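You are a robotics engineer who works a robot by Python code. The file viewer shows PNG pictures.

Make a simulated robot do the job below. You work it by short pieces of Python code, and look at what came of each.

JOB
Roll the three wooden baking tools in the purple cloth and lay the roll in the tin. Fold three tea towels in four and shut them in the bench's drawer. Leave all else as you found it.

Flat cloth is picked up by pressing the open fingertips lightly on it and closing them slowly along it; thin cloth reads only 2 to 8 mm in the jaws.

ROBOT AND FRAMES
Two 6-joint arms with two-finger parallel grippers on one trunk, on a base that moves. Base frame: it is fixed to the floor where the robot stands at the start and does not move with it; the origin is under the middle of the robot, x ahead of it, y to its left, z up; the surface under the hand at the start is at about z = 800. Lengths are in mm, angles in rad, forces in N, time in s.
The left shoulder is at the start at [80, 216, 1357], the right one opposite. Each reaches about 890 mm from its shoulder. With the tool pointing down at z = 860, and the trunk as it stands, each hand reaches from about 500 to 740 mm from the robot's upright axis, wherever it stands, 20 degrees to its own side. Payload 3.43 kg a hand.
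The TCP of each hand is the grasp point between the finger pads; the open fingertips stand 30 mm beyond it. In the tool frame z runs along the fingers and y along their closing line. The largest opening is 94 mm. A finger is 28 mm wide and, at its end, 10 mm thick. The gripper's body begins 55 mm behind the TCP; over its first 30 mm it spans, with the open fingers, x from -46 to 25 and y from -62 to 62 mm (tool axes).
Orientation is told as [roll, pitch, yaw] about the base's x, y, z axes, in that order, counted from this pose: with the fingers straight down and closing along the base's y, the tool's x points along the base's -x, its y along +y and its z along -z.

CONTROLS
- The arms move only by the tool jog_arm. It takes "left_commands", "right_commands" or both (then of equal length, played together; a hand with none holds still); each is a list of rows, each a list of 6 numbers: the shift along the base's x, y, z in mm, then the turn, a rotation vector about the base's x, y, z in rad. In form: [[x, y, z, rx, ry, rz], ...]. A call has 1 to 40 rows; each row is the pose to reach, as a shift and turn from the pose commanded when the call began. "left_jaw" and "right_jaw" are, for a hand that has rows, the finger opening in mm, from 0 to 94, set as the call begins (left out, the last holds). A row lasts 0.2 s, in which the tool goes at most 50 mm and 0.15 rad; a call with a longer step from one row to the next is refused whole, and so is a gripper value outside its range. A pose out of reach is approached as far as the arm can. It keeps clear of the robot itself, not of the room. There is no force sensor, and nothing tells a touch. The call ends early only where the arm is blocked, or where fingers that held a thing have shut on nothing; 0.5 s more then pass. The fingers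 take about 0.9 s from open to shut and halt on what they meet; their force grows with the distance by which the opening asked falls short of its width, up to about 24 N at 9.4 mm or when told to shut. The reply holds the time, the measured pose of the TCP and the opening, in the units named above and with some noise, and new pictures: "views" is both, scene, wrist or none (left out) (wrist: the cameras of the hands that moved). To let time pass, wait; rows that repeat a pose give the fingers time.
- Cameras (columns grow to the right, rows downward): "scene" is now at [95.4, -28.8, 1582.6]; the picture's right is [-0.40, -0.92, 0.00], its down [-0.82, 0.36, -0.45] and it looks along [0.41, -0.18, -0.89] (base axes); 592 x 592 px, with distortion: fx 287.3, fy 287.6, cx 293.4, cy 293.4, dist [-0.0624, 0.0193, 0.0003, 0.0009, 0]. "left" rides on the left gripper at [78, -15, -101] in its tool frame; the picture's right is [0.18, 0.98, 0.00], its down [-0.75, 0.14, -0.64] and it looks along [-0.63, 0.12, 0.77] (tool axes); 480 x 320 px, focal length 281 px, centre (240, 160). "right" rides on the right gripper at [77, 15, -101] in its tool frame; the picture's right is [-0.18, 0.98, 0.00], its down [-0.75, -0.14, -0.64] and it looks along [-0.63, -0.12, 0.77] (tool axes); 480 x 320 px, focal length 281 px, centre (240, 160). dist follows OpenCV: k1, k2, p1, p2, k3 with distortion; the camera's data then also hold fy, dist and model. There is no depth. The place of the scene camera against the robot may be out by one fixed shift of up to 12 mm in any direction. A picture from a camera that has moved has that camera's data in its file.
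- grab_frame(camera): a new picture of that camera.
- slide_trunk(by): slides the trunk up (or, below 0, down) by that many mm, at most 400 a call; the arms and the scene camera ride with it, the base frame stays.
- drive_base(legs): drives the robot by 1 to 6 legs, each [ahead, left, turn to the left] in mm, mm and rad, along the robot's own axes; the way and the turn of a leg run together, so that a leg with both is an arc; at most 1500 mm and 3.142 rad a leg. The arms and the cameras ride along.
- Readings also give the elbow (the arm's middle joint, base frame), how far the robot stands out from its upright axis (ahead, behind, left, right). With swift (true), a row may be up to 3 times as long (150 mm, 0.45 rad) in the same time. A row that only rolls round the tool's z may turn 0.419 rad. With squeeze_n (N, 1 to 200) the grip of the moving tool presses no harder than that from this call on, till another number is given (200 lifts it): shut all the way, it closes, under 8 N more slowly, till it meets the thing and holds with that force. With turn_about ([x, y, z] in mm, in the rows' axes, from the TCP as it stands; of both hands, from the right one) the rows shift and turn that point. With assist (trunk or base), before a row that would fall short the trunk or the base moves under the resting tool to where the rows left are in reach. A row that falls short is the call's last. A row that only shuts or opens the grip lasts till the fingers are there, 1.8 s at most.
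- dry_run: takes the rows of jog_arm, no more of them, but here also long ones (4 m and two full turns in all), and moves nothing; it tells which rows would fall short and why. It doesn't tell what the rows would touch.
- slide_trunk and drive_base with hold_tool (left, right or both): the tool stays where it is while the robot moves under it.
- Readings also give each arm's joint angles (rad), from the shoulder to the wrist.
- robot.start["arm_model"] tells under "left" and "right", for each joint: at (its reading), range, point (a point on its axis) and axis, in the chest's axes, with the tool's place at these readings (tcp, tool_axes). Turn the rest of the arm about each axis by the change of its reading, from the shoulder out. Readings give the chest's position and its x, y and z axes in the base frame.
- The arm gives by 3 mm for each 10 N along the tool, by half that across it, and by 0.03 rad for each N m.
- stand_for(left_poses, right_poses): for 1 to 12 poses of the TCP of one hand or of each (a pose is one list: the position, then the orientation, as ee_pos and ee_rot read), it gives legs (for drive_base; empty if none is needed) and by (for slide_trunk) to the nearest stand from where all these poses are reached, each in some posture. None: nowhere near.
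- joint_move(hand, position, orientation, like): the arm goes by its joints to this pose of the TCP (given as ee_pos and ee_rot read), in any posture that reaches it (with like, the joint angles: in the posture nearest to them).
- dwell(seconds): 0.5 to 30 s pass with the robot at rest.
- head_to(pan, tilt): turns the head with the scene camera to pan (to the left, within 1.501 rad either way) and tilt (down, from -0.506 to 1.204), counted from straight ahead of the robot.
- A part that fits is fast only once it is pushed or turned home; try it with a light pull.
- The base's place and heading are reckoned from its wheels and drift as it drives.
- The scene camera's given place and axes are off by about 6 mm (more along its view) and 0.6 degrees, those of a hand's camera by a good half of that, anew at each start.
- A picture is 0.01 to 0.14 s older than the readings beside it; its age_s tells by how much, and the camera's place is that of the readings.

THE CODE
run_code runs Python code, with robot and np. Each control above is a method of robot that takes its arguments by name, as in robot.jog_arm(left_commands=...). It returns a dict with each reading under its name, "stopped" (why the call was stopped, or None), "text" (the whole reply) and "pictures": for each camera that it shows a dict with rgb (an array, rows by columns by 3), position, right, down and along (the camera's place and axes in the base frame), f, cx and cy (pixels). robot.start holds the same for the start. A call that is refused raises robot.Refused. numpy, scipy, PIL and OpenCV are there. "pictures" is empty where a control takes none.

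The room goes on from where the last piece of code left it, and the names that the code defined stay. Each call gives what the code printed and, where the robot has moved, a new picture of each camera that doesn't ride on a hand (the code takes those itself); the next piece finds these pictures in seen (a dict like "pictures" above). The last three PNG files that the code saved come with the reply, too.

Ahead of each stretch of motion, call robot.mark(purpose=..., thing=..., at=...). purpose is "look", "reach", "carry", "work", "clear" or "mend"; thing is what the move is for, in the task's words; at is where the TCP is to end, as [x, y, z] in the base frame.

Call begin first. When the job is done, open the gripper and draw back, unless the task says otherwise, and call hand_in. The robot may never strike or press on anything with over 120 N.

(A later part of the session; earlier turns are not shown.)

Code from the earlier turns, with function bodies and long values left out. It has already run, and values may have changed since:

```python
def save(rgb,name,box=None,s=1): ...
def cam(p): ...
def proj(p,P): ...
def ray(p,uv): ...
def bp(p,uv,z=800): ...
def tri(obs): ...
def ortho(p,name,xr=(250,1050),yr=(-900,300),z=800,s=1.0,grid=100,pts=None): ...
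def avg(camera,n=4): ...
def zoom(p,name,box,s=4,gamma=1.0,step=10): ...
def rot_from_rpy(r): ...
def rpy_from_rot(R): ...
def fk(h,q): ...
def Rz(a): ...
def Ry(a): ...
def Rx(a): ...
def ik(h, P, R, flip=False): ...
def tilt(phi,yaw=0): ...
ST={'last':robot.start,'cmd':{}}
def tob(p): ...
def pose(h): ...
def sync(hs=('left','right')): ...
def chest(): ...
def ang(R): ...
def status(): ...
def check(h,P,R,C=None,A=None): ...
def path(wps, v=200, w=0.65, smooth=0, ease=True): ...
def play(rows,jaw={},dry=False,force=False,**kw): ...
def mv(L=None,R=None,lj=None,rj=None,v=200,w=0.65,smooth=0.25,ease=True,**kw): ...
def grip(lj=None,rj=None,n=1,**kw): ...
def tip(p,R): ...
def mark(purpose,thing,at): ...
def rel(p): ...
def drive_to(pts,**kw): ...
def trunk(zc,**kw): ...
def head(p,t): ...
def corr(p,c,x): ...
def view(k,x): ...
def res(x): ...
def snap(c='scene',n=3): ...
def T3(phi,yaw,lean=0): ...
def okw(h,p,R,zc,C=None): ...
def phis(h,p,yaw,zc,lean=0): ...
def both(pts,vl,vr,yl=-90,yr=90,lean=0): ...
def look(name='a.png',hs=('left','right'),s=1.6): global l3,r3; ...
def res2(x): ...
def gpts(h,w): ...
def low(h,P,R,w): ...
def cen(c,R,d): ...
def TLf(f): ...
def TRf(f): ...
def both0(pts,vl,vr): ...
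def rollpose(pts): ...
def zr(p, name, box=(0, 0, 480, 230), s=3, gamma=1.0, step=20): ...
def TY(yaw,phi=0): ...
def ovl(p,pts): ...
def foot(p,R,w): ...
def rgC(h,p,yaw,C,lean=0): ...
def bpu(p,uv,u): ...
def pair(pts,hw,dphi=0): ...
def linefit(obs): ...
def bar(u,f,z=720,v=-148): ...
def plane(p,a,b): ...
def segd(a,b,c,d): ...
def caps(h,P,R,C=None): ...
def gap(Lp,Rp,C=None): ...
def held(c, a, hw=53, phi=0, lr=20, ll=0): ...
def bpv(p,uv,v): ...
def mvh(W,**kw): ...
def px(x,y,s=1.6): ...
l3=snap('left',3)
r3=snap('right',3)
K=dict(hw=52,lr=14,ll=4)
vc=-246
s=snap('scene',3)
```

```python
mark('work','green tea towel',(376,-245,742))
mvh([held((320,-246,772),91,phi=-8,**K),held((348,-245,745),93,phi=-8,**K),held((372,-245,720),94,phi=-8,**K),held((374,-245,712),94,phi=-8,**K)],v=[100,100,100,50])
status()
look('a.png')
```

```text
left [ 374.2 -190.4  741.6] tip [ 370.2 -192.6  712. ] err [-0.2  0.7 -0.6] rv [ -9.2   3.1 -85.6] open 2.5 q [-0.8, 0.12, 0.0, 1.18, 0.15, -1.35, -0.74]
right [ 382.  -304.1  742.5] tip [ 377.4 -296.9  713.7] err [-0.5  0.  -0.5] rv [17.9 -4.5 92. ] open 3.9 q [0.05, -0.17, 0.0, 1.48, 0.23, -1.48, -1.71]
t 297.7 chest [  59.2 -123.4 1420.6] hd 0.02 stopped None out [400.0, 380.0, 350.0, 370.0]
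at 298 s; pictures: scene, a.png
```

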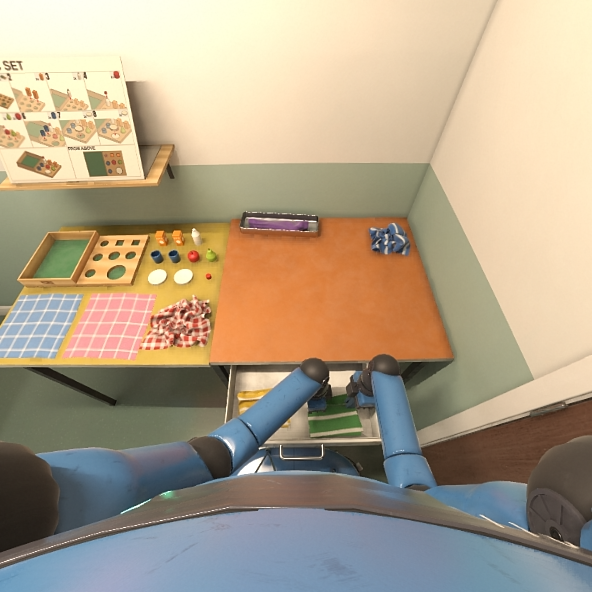

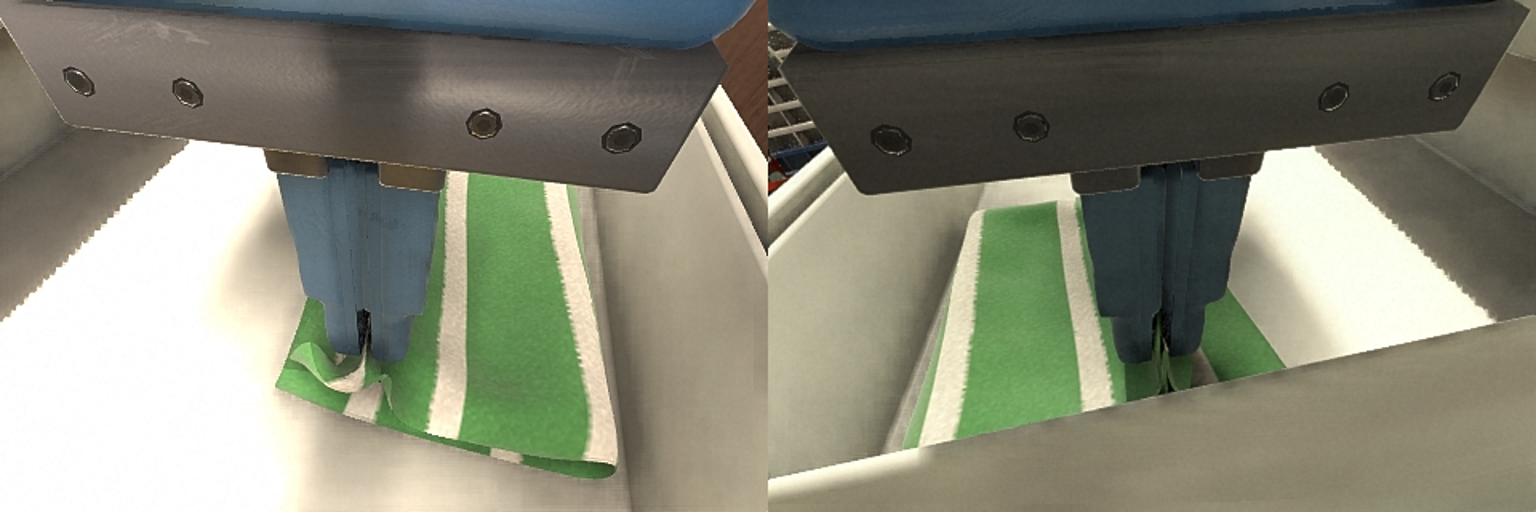

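```python
mark('clear','green tea towel',(385,-245,890))
grip(40,40,n=3)
mvh([held((376,-245,775),93,phi=-6,**K),held((385,-240,860),92,phi=0,hw=62,lr=12,ll=4)],v=170)
status()
look('a.png')
s=snap('scene',3)
ortho(l3,'c.png',xr=(260,490),yr=(-370,-130),z=699,s=3.5,grid=20)
```

```text
left [ 382.3 -174.6  889.2] tip [ 382.3 -176.7  859.3] err [-0.5  1.4 -0.7] rv [ -3.2  -3.1 -88.2] open 40.3 q [-0.81, -0.01, 0.0, 1.81, 0.05, -1.75, -0.72]
right [ 387.2 -308.4  890.8] tip [ 386.9 -302.2  861.4] err [-0.2 -0.2 -0.9] rv [ 9.7 -8.9 91.4] open 40.0 q [0.04, -0.29, 0.0, 2.07, 0.21, -1.79, -1.6]
t 300.8 chest [  59.6 -123.4 1420.6] hd 0.02 stopped None out [380.0, 380.0, 350.0, 370.0]
at 301 s; pictures: scene, a.png, c.png
```

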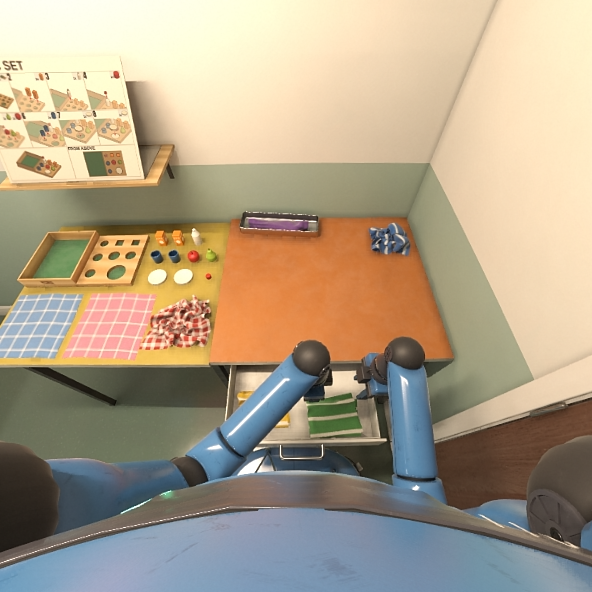

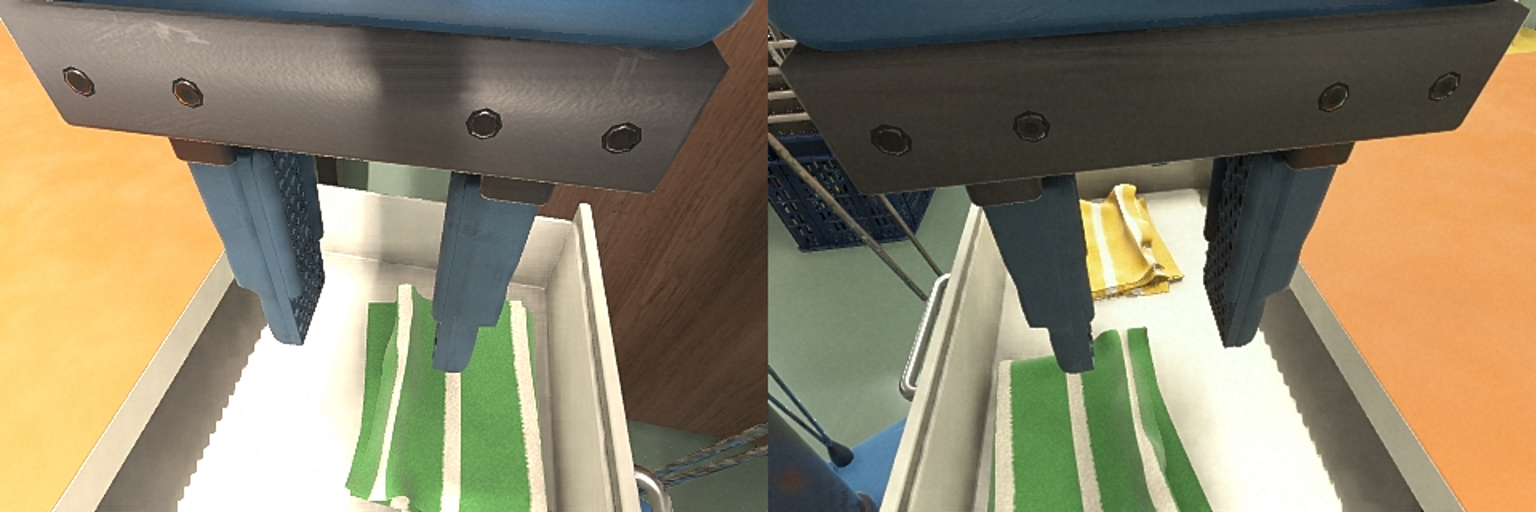

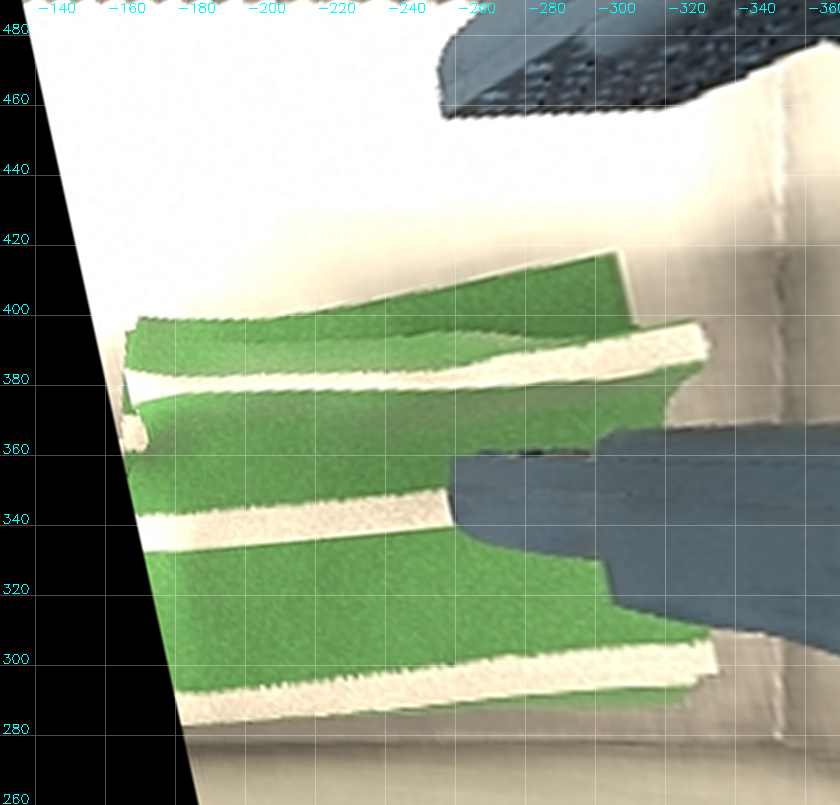

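```python
l3=snap('left',3);r3=snap('right',3)
zr(l3,'a.png',box=(130,0,290,160),s=6,gamma=1.0)
zr(r3,'b.png',box=(190,0,350,220),s=5,gamma=0.8)
zoom(s,'c.png',(225,370,385,450),s=8)
```

```text
at 301 s; pictures: a.png, b.png, c.png
```

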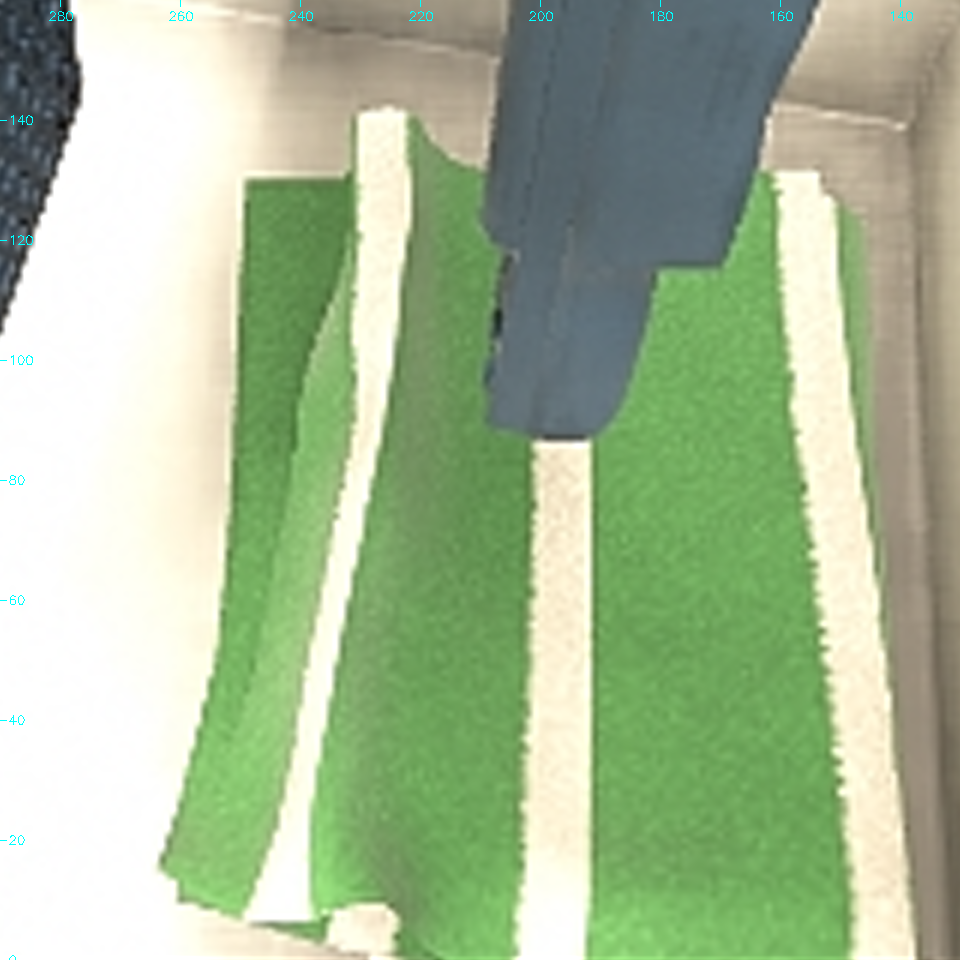

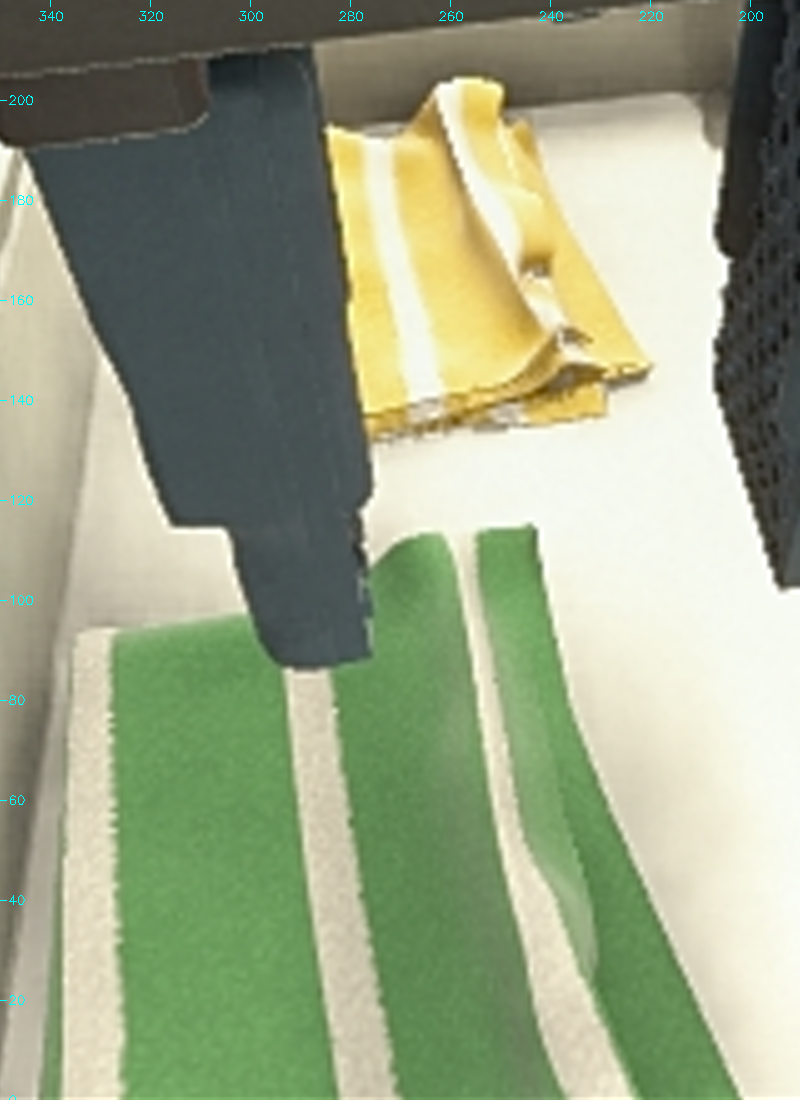

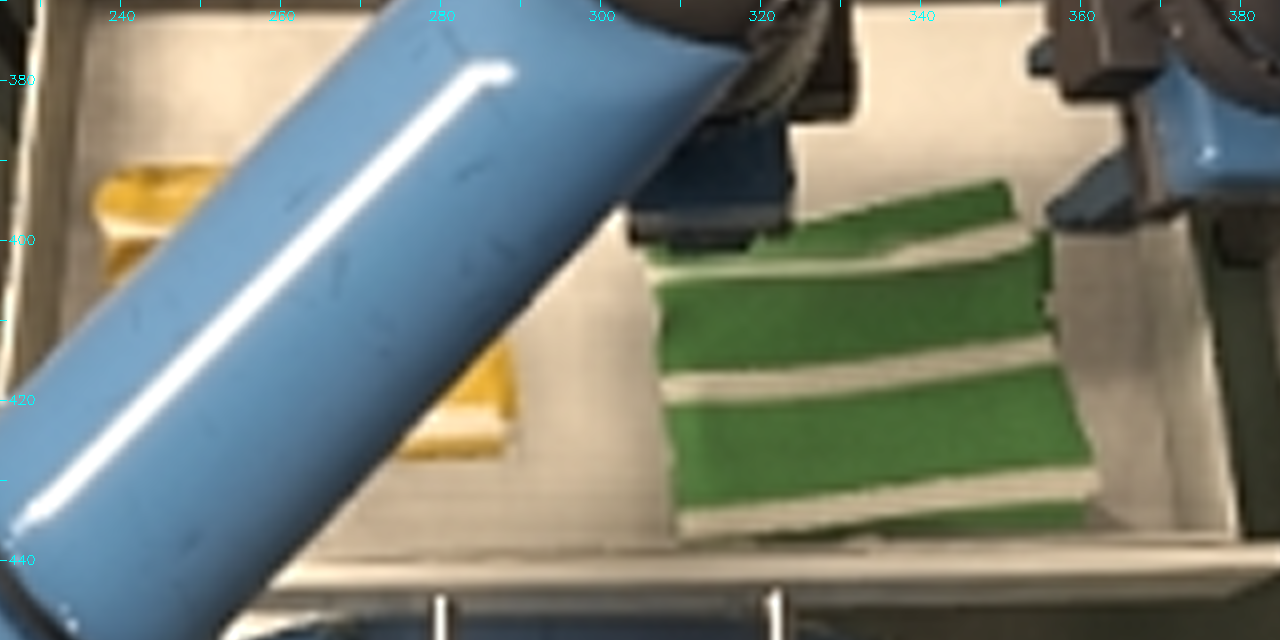

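```python
s=snap('scene',6)
ortho(s,'a.png',xr=(860,1140),yr=(-640,-370),z=803,s=3.5,grid=20)
C0,A0=chest()
for ph in (35,40,45,50):
    for yw in (0,-10):
        ok=[zc for zc in range(1100,1420,10) if okw('right',(945,-440,806),TY(yw,ph),zc)]
        print(ph,yw,ok[:1],ok[-1:])
```

```text
35 0 [] []
35 -10 [] []
40 0 [1100] [1140]
40 -10 [1100] [1140]
45 0 [1100] [1180]
45 -10 [1100] [1180]
50 0 [1100] [1200]
50 -10 [1100] [1210]
at 301 s; pictures: a.png
```

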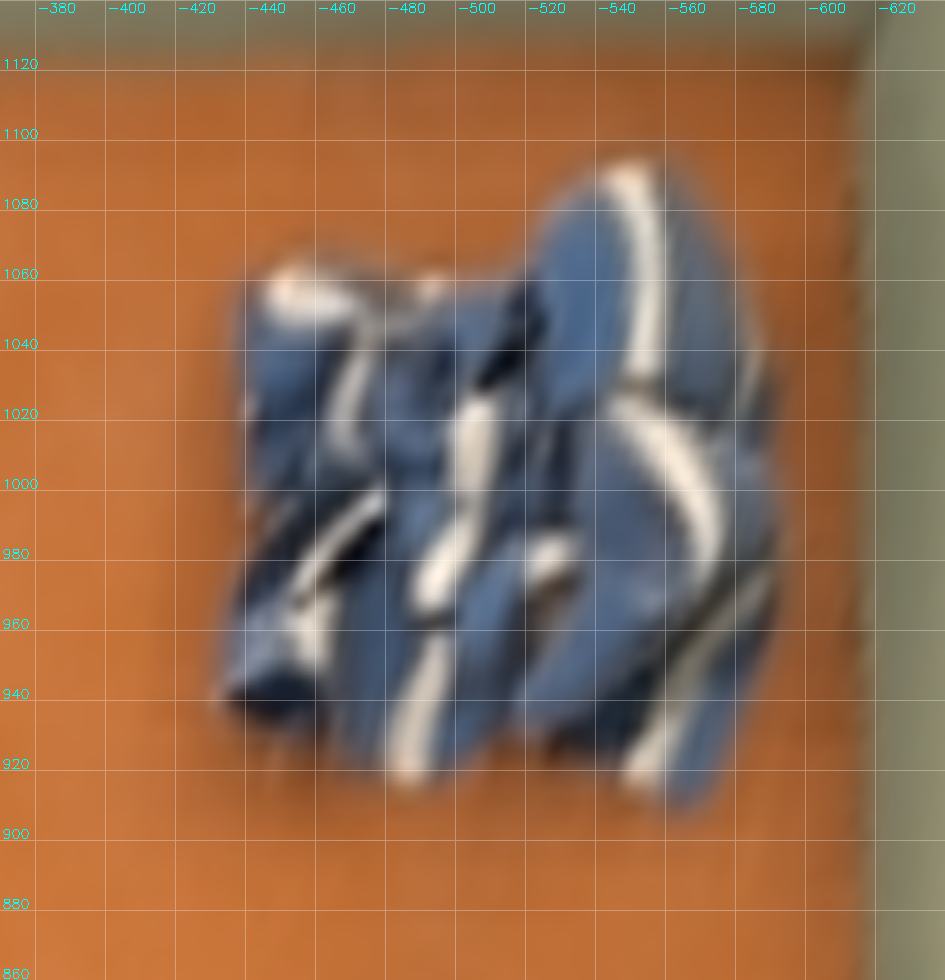

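```python
def clear(h,P,R,C):
    # least distance of the arm's capsules to bench and open drawer
    out=[]
    for a,b,r,n in caps(h,P,R,C)[:6]:
        pts=a+(b-a)*np.linspace(0,1,15)[:,None]
        for nm,lo,hi in (('bench',(487,-640,0),(1130,1200,800)),('drawer',(250,-375,600),(487,85,782)),('wall',(-500,-900,0),(1300,-630,2000))):
            d=np.linalg.norm(np.maximum(np.maximum(np.array(lo)-pts,pts-np.array(hi)),0),axis=1).min()-r
            out.append((round(d),n,nm))
    return min(out),min(o for o in out if o[1] in('up','fore'))
C1=np.array([C0[0],C0[1],1175.])
for p,yw,ph in [((945,-440,806),0,45),((860,-400,830),5,43),((760,-300,830),12,38),((680,-150,830),18,34),((620,0,812),22,30),((620,0,812),22,20),((650,0,812),22,30)]:
    P,R=tip(p,TY(yw,ph));m,q=check('right',P,R,C1,A0)
    print(p,m,q.round(2).tolist(),clear('right',P,R,C1),caps('right',P,R,C1)[0][1].round())
for p,ph in [((700,180,900),35),((680,200,880),35),((720,160,880),35),((650,230,900),35)]:
    P,R=tip(p,TY(0,ph));m,q=check('left',P,R,C1,A0)
    print(p,m,q.round(2).tolist(),clear('left',P,R,C1),caps('left',P,R,C1)[0][1].round(),gap((P,R),tip((620,0,812),TY(22,30)),C1))
```

```text
(945, -440, 806) None [0.16, 1.04, 0.0, 0.47, -0.16, -0.75, 0.23] ((23, 'cam', 'bench'), (130, 'fore', 'bench')) [ 467. -391. 1025.]
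(860, -400, 830) None [0.13, 0.68, 0.0, 1.27, -0.16, -1.22, 0.22] ((53, 'cam', 'bench'), (80, 'up', 'drawer')) [ 395. -373.  917.]
(760, -300, 830) None [-0.02, 0.46, 0.0, 1.7, -0.12, -1.51, 0.16] ((31, 'up', 'drawer'), (31, 'up', 'drawer')) [ 335. -335.  868.]
(680, -150, 830) None [-0.34, 0.39, 0.0, 1.86, 0.02, -1.66, -0.02] ((17, 'up', 'drawer'), (17, 'up', 'drawer')) [ 301. -281.  854.]
(620, 0, 812) None [-0.67, 0.45, 0.0, 1.72, 0.14, -1.67, -0.24] ((29, 'up', 'drawer'), (29, 'up', 'drawer')) [ 290. -220.  866.]
(620, 0, 812) None [-0.65, 0.56, 0.0, 1.59, 0.09, -1.82, -0.23] ((52, 'up', 'drawer'), (52, 'up', 'drawer')) [ 318. -203.  889.]
(650, 0, 812) None [-0.63, 0.51, 0.0, 1.62, 0.12, -1.62, -0.21] ((40, 'up', 'drawer'), (40, 'up', 'drawer')) [ 309. -215.  877.]
(700, 180, 900) None [0.2, 0.49, 0.0, 1.96, 0.12, -1.84, -0.13] ((48, 'up', 'drawer'), (48, 'up', 'drawer')) [338. 133. 873.] (104, 'body', 'body')
(680, 200, 880) None [0.26, 0.42, 0.0, 2.0, 0.15, -1.82, -0.18] ((39, 'up', 'drawer'), (39, 'up', 'drawer')) [315. 139. 859.] (102, 'body', 'body')
(720, 160, 880) None [0.15, 0.49, 0.0, 1.88, 0.09, -1.76, -0.11] ((43, 'up', 'drawer'), (43, 'up', 'drawer')) [339. 123. 872.] (82, 'cam', 'body')
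(650, 230, 900) None [0.35, 0.42, 0.0, 2.08, 0.21, -1.91, -0.22] ((49, 'up', 'drawer'), (49, 'up', 'drawer')) [310. 155. 859.] (128, 'body', 'body')
at 301 s; pictures: none, as the robot has not moved
```

```python
Lw=[tip((480,-70,895),TY(-60,12)),tip((690,160,900),TY(0,35))]
Rw=[tip((520,-330,895),TY(60,12)),tip((790,-405,885),TY(0,43))]
Lw[0]=tip((480,-70,895),T3(12,-60));Rw[0]=tip((520,-330,895),T3(14,60))
rows=path({'left':Lw,'right':Rw},230,0.7,0.25)
print(play(rows,dry=True),min(gap(a,b) for a,b in zip(rows['left'],rows['right'])))
Cn=chest()[0]
print(min(clear('right',*r,Cn)[0] for r in rows['right']),min(clear('left',*r,Cn)[0] for r in rows['left']))
for zc in (1350,1280,1175):
    Cc=np.array([C0[0],C0[1],zc]);print(zc,check('left',*Lw[-1],Cc,A0)[0],check('right',*Rw[-1],Cc,A0)[0],clear('left',*Lw[-1],Cc)[1],clear('right',*Rw[-1],Cc)[1])
if play(rows,dry=True):
    mark('reach','blue tea towel',(920,-440,830))
    play(rows)
    trunk(1175,hold_tool='both')
    status()
    r3=snap('right',3)
    zr(r3,'a.png',box=(0,0,480,230),s=3,gamma=0.8)
```

```text
True (55, 'blk', 'blk')
(108, 'cam', 'bench') (143, 'cam', 'bench')
1350 None None (169, 'up', 'drawer') (183, 'fore', 'wall')
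1280 None None (109, 'up', 'drawer') (131, 'up', 'drawer')
1175 None None (39, 'up', 'drawer') (51, 'up', 'drawer')
left [672.4 160.8 924. ] tip [689.5 160.8 899.3] err [0. 0. 0.] rv [  0.1 -34.7  -0.1] open 40.3 q [0.16, 0.46, 0.0, 2.0, 0.1, -1.86, -0.11]
right [ 769.3 -405.5  906.6] tip [ 789.8 -405.5  884.6] err [0. 0. 0.] rv [  0.1 -43.   -0.1] open 40.0 q [0.14, 0.56, 0.0, 1.69, 0.09, -1.5, -0.1]
t 308.6 chest [  59.5 -123.3 1176.8] hd 0.02 stopped None out [740.0, 380.0, 350.0, 370.0]
at 309 s; pictures: scene, a.png
```

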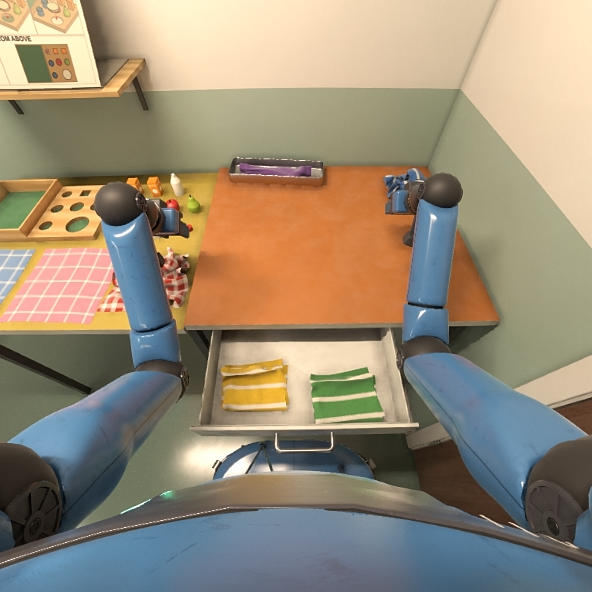

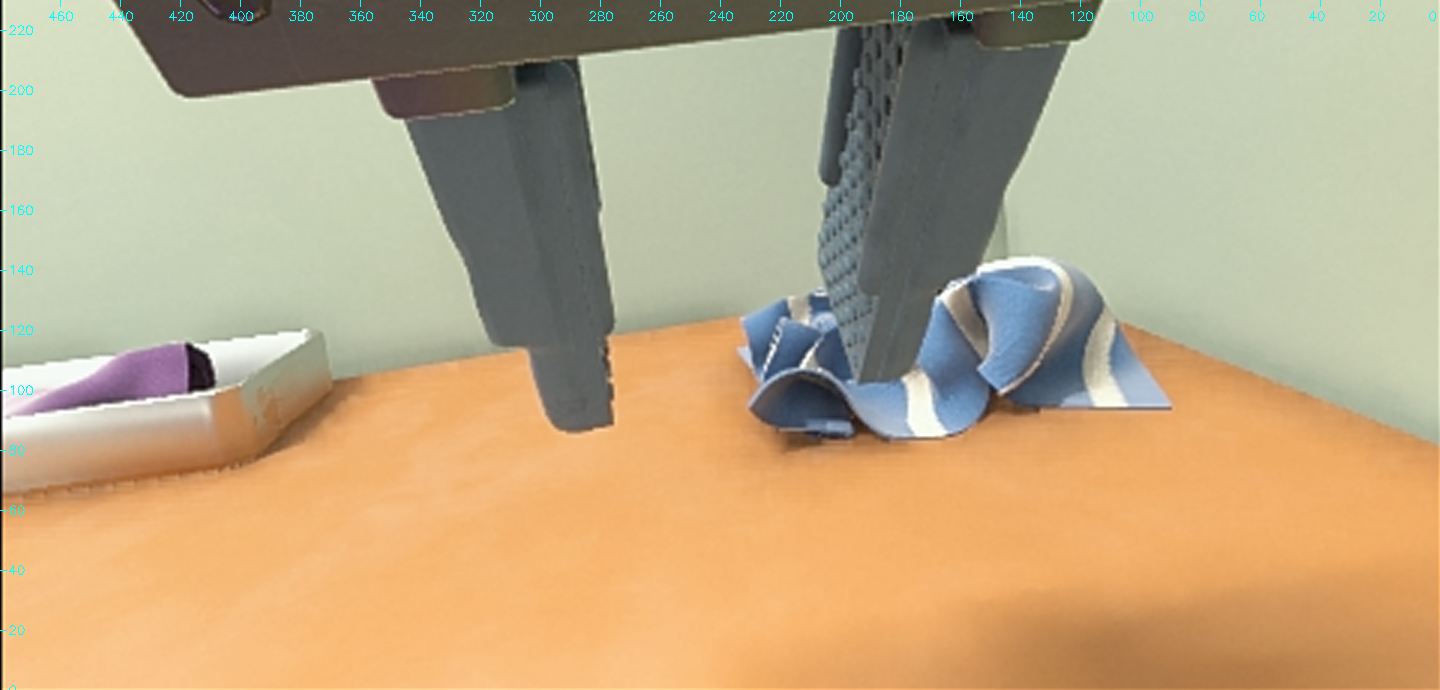

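```python
rA=r3
mark('reach','blue tea towel',(920,-440,830))
mv(None,[tip((885,-437,850),TY(0,44))],v=170)
status()
r3=snap('right',3)
zr(r3,'a.png',box=(60,30,320,200),s=5.5,gamma=0.7,step=10)
zr(rA,'b.png',box=(80,70,250,150),s=8,gamma=0.7,step=10)
```

```text
left [672.4 160.8 923.6] tip [689.5 160.8 898.9] err [ 0.   0.  -0.4] rv [  0.1 -34.7  -0.1] open 40.3 q [0.16, 0.46, 0.0, 2.0, 0.1, -1.86, -0.11]
right [ 864.2 -437.1  871.2] tip [ 884.9 -437.   849.5] err [ 0.  -0.1 -0.4] rv [  0.3 -43.6  -0. ] open 40.0 q [0.17, 0.78, 0.0, 1.14, 0.13, -1.17, -0.17]
t 310.1 chest [  59.5 -123.3 1176.8] hd 0.02 stopped None out [840.0, 380.0, 350.0, 370.0]
at 310 s; pictures: scene, a.png, b.png
```

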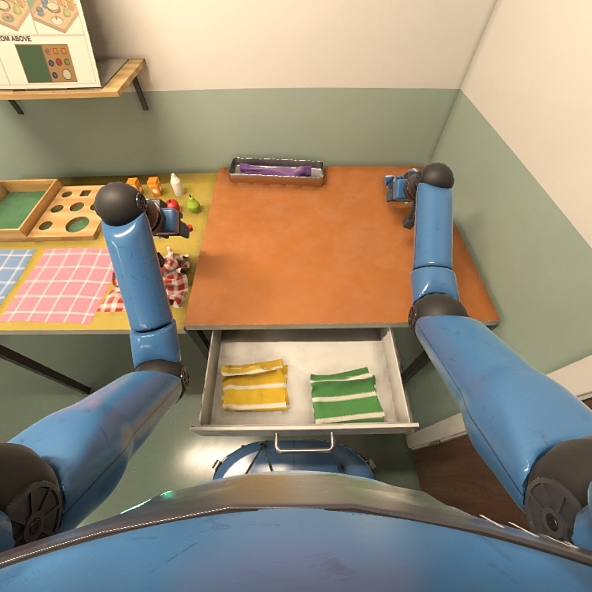

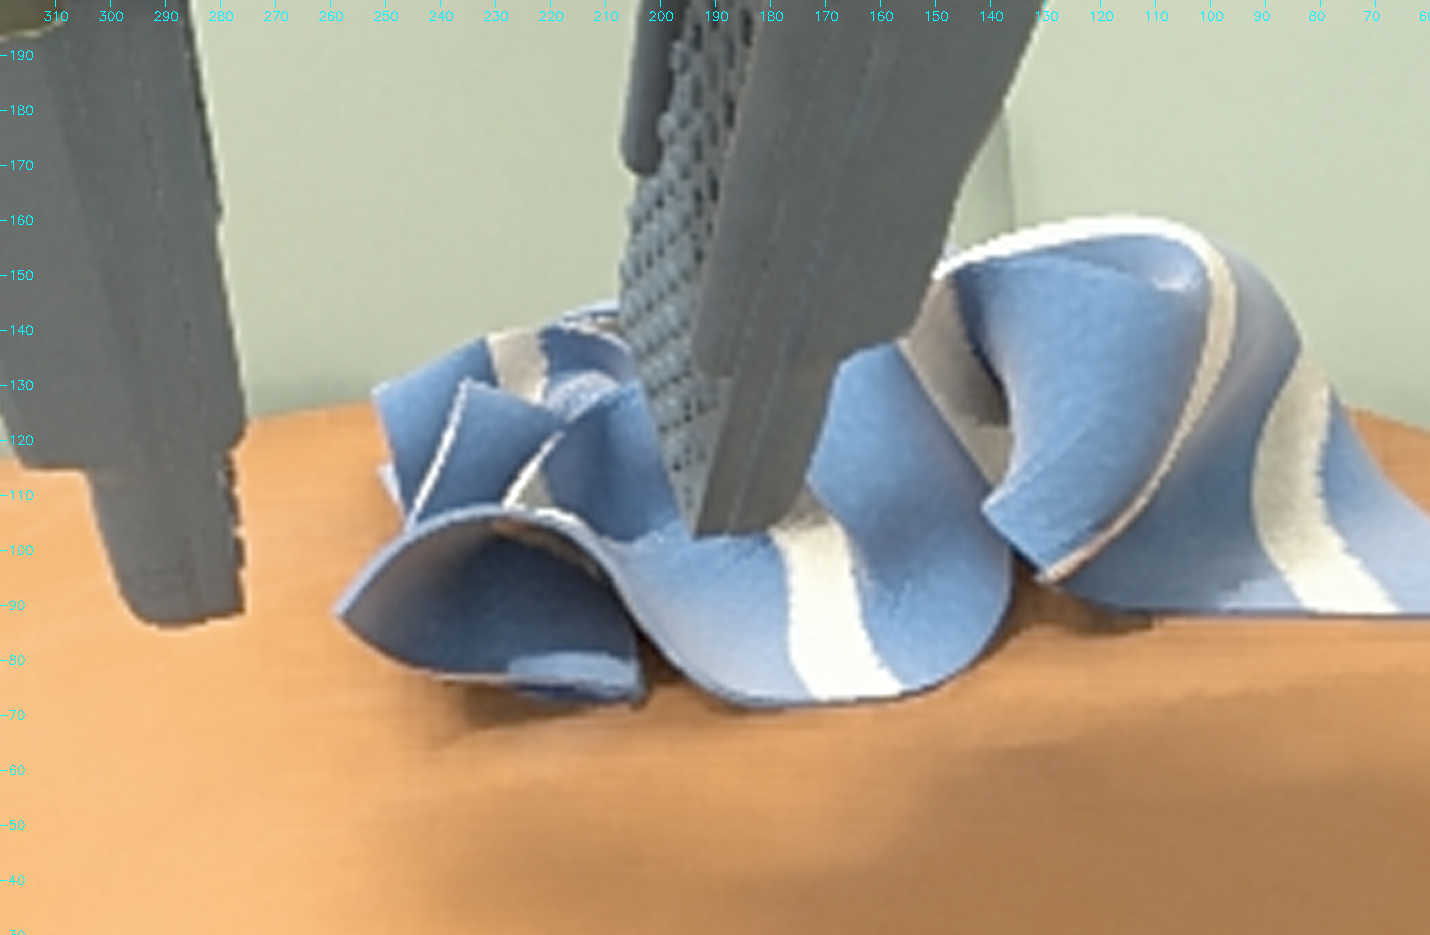

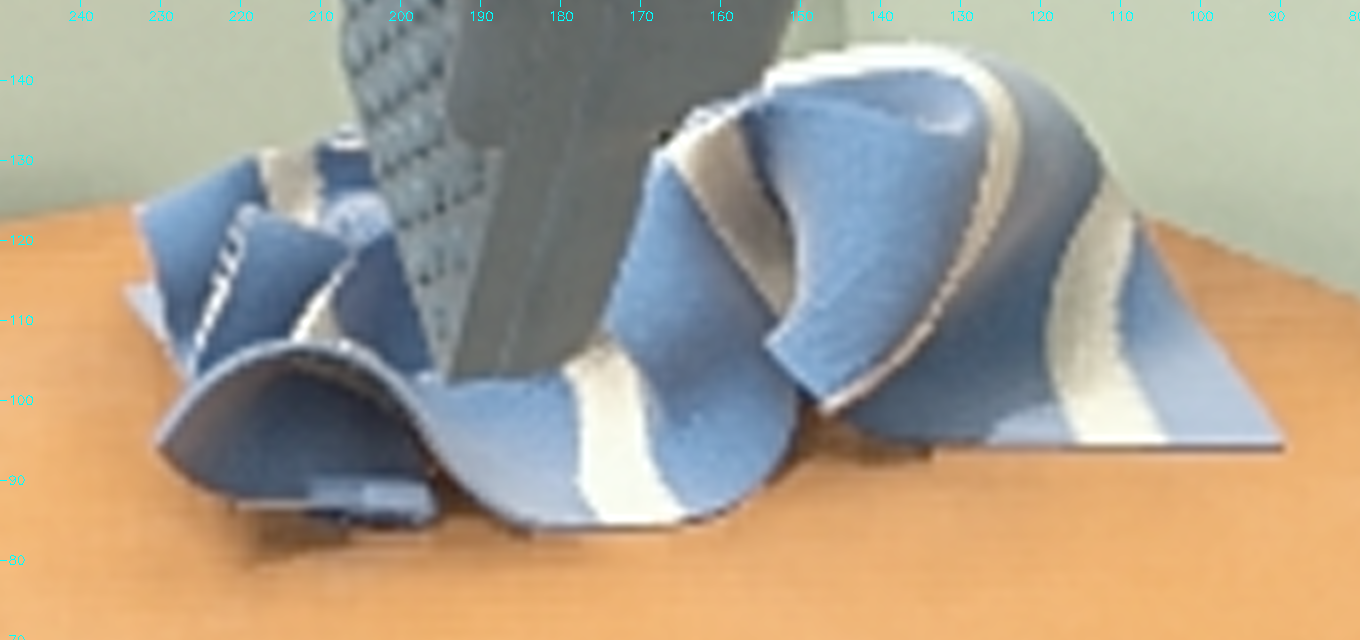

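```python
for n,a,b in [('A',(259.5,88.5),(230.5,94.3)),('arch top',(227,107.5),(212,107)),('stripe2',(163,73),(170,84.5)),('curl',(204,75),(195.5,86)),('stripe4',(131,94.5),(147,98.5)),('stripe5',(73,88.5),(109.5,94.3))]:
    print(n,tri([(r3,np.array([a])),(rA,np.array([b]))]))
print(bp(r3,np.array([[163,73],[73,88.5],[185,72.5]]),801), bp(rA,np.array([[89.5,94.3]]),801))
```

```text
A (array([ 915.3, -426.2,  825.3]), [0.2, 0.2])
arch top (array([ 955.2, -454.9,  821.7]), [0.1, 0.1])
stripe2 (array([ 885.3, -478.9,  816.8]), [0.7, 0.7])
curl (array([ 919.6, -462.8,  807.5]), [0.3, 0.3])
stripe4 (array([ 917.1, -516.3,  812.7]), [0.1, 0.1])
stripe5 (array([ 905.9, -551.9,  805.6]), [0.0, 0.0])
[[ 917.8 -491.5  801. ]
 [ 914.9 -558.7  801. ]
 [ 923.5 -477.3  801. ]] [[ 906.9 -575.1  801. ]]
at 310 s; pictures: none, as the robot has not moved
```

```python
RB=TY(0,45)
mark('reach','blue tea towel',(921,-445,839))
mv(None,[tip((920,-445,840),RB),tip((942,-445,818),RB)],rj=50,v=[110,70],smooth=0.15)
status()
r3=snap('right',2)
zr(r3,'a.png',box=(110,40,340,200),s=5,gamma=0.7,step=10)
```

```text
left [672.5 160.7 923.5] tip [689.6 160.7 898.8] err [ 0.1 -0.1 -0.5] rv [  0.1 -34.7  -0.1] open 40.3 q [0.16, 0.46, 0.0, 2.0, 0.1, -1.86, -0.11]
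right [ 920.8 -445.3  838.6] tip [ 941.8 -445.2  817.2] err [ 0.  -0.3 -0.6] rv [  0.3 -44.5  -0.2] open 50.1 q [0.17, 1.02, 0.0, 0.56, 0.17, -0.82, -0.23]
t 311.6 chest [  59.6 -123.4 1176.8] hd 0.02 stopped None out [890.0, 380.0, 350.0, 370.0]
at 312 s; pictures: scene, a.png
```

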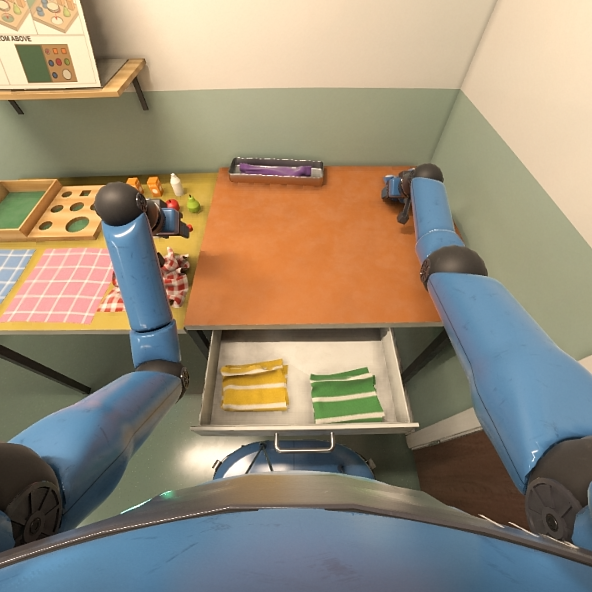

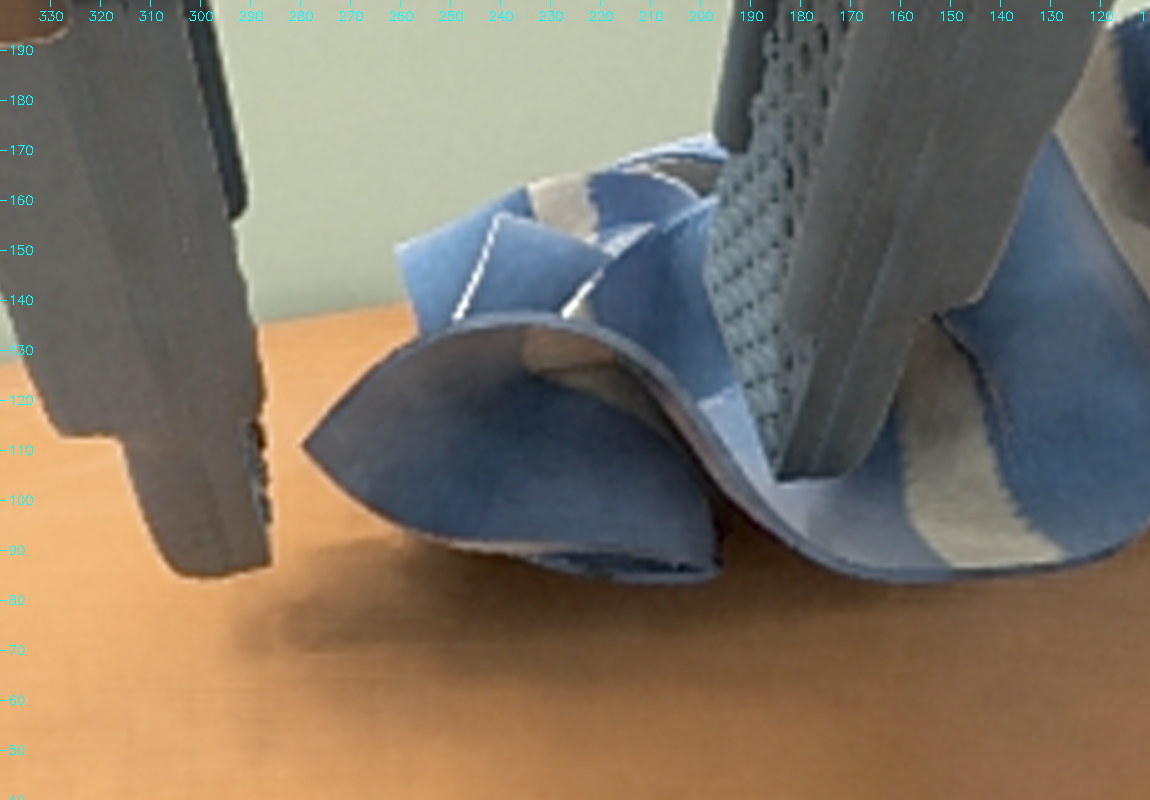

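```python
play({'right':[tip((942,-445+v,818),RB) for v in (0,3,6,8,8,8)]},{'right':0},squeeze_n=20)
status()
r3=snap('right',2)
zr(r3,'a.png',box=(110,40,340,200),s=5,gamma=0.7,step=10)
```

```text
left [672.4 160.8 923.6] tip [689.5 160.8 898.9] err [ 0.   0.  -0.4] rv [  0.1 -34.7  -0.1] open 40.3 q [0.16, 0.46, 0.0, 2.0, 0.1, -1.86, -0.11]
right [ 921.3 -437.1  838.7] tip [ 942.5 -437.   817.5] err [ 0.5 -0.1 -0.5] rv [  0.4 -45.   -0.1] open 2.8 q [0.16, 1.01, 0.0, 0.58, 0.16, -0.82, -0.21]
t 314.4 chest [  59.5 -123.3 1176.8] hd 0.02 stopped None out [890.0, 380.0, 350.0, 370.0]
at 314 s; pictures: scene, a.png
```

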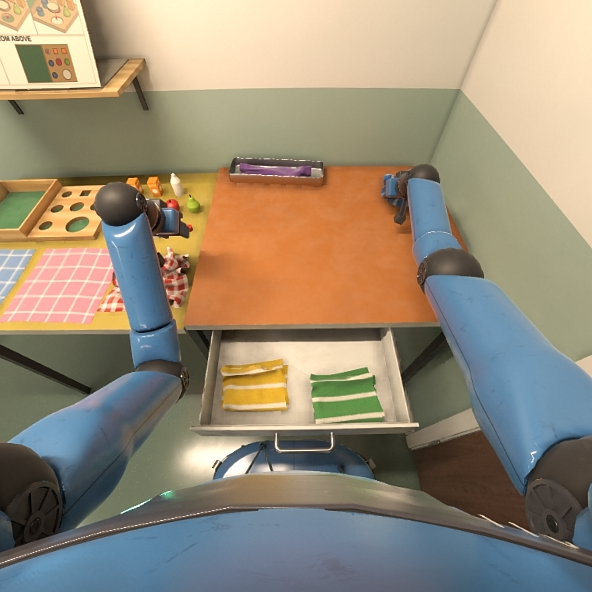

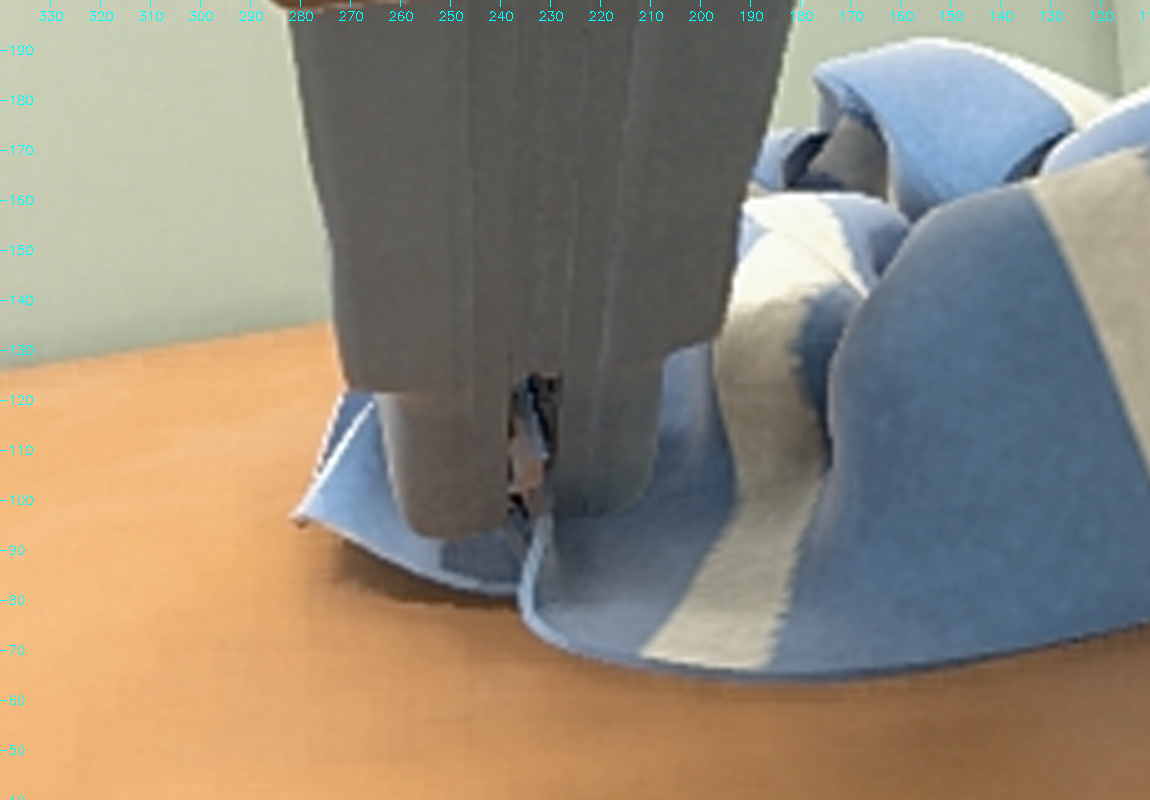

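```python
Rw=[tip((895,-412,832),TY(0,41)),tip((785,-315,835),TY(0,30)),tip((685,-165,835),TY(0,22)),tip((622,5,828),TY(0,20))]
rows=path({'right':Rw},170,0.6,0.3)
Cn=chest()[0]
print(play(rows,dry=True),min(clear('right',*r,Cn)[0] for r in rows['right']),min(clear('right',*r,Cn)[1] for r in rows['right']),min(gap(ST['cmd']['left'],r) for r in rows['right']))
mark('carry','blue tea towel',(612,5,856))
play(rows)
status()
look('a.png')
s=snap('scene',3)
ortho(s,'b.png',xr=(480,1000),yr=(-500,130),z=803,s=1.8,grid=50)
```

```text
True (40, 'cam', 'bench') (49, 'up', 'drawer') (38, 'body', 'body')
left [672.5 160.8 923.5] tip [689.6 160.8 898.8] err [ 0.1  0.  -0.5] rv [  0.1 -34.7  -0.1] open 40.3 q [0.16, 0.46, 0.0, 2.0, 0.1, -1.86, -0.11]
right [611.6   5.4 855.7] tip [621.9   5.6 827.5] err [-0.1  0.4 -0.5] rv [  0.4 -20.1  -0.1] open 2.8 q [-0.71, 0.63, 0.0, 1.52, -0.23, -1.87, 0.61]
t 318.5 chest [  59.6 -123.3 1176.8] hd 0.02 stopped None out [640.0, 380.0, 350.0, 370.0]
at 318 s; pictures: scene, a.png, b.png
```

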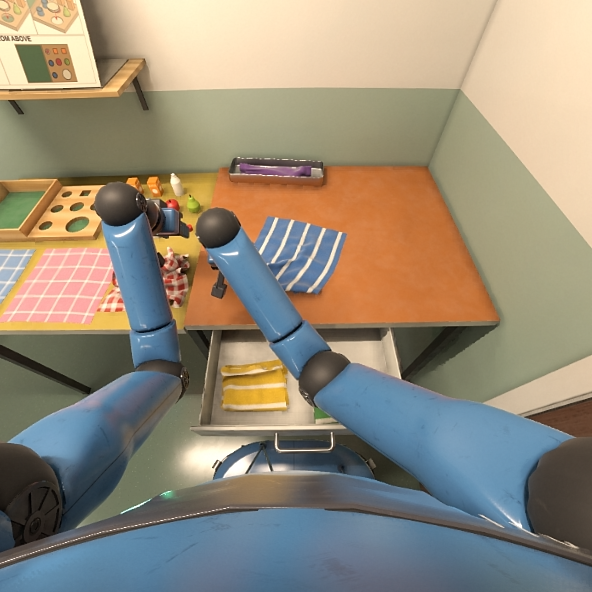

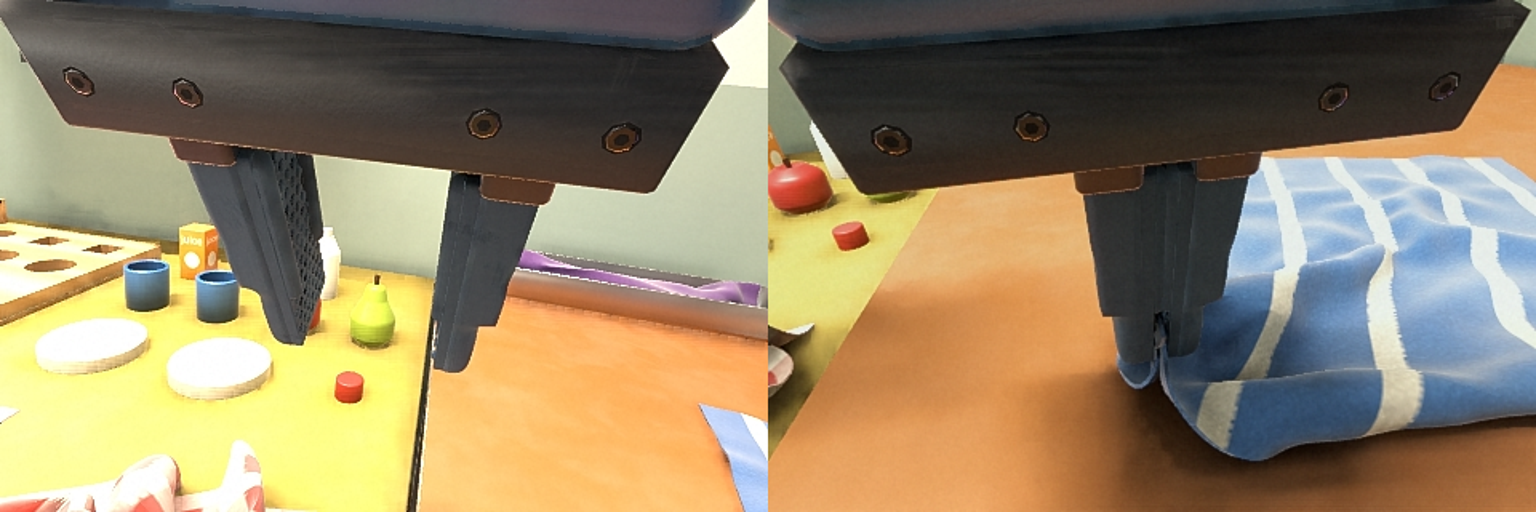

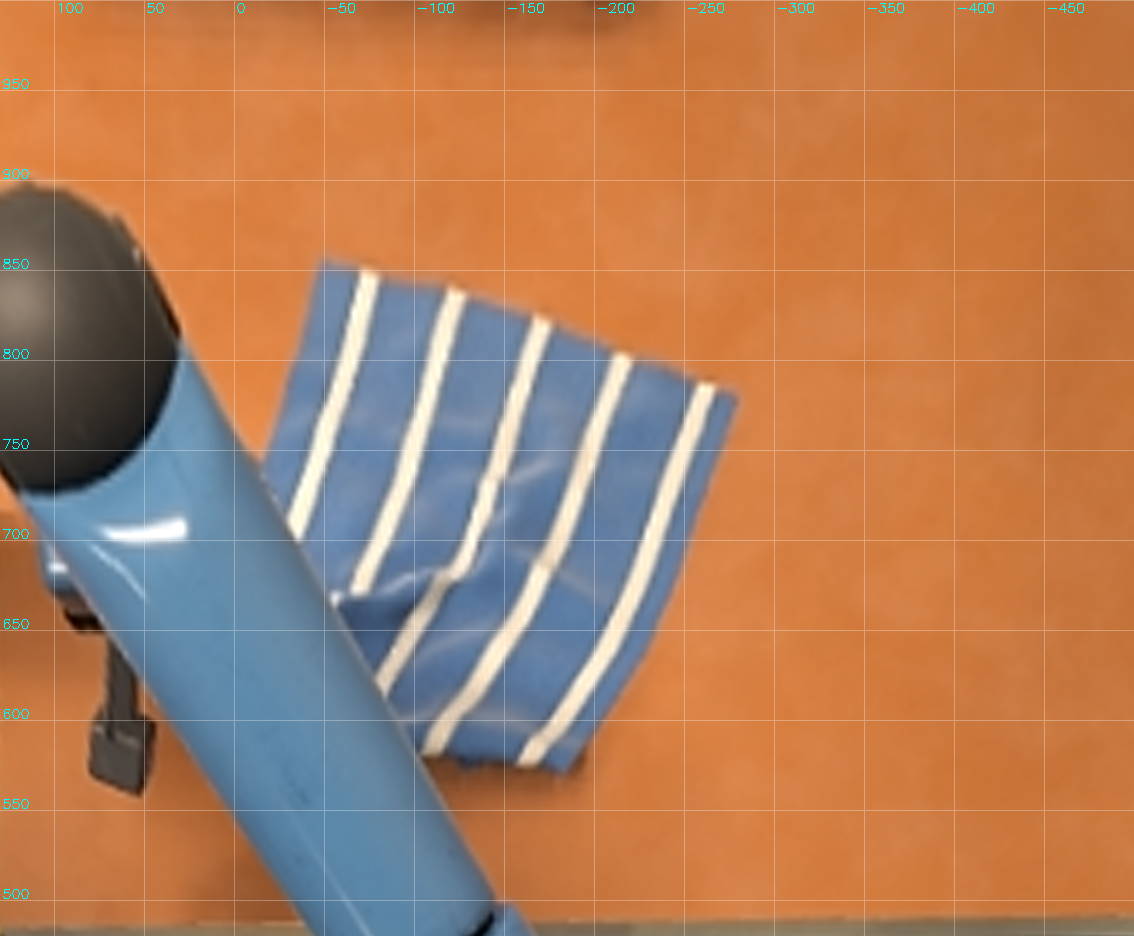

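```python
mark('clear','blue tea towel',(575,-200,905))
play({'right':[tip((620,8,824),TY(0,20)),tip((618,11,819),TY(0,20)),tip((618,11,818),TY(0,20)),tip((618,11,818),TY(0,20)),tip((616,11,824),TY(0,20))]},{'right':44})
Rw=[tip((610,0,852),TY(0,22)),tip((615,-110,880),TY(0,28)),tip((625,-215,885),TY(0,32))]
Lw=[tip((685,165,899),TY(0,35)),tip((640,105,880),TY(0,28)),tip((605,15,850),TY(0,22))]
rows=path({'left':Lw,'right':Rw},170,0.6,0.25)
print(play(rows,dry=True),min(clear('right',*r,Cn)[1] for r in rows['right']),min(clear('left',*r,Cn)[1] for r in rows['left']),min(gap(a,b) for a,b in zip(rows['left'],rows['right'])))
mark('reach','blue tea towel',(610,15,835))
play(rows)
status()
look('a.png')
l3=snap('left',3)
zr(l3,'b.png',box=(100,0,340,160),s=5,gamma=0.9,step=10)
ortho(l3,'c.png',xr=(560,760),yr=(-110,70),z=803,s=4.5,grid=20)
```

```text
CHECK [('left', 4, 'j6=-2.00'), ('left', 5, 'j6=-2.03'), ('left', 6, 'j6=-2.05')] ('left', 8, 'j6=-2.07') 5
False (14, 'up', 'drawer') (10, 'up', 'drawer') (38, 'body', 'body')
CHECK [('left', 4, 'j6=-2.00'), ('left', 5, 'j6=-2.03'), ('left', 6, 'j6=-2.05')] ('left', 8, 'j6=-2.07') 5
Traceback (most recent call last):
  File "code123", line 8, in <module>
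    play(rows)
    ~~~~^^^^^^
  File "code6", line 66, in play
    if not force and not dry: raise Exception('check failed')
                              ^^^^^^^^^^^^^^^^^^^^^^^^^^^^^^^
Exception: check failed
at 320 s; pictures: scene
```

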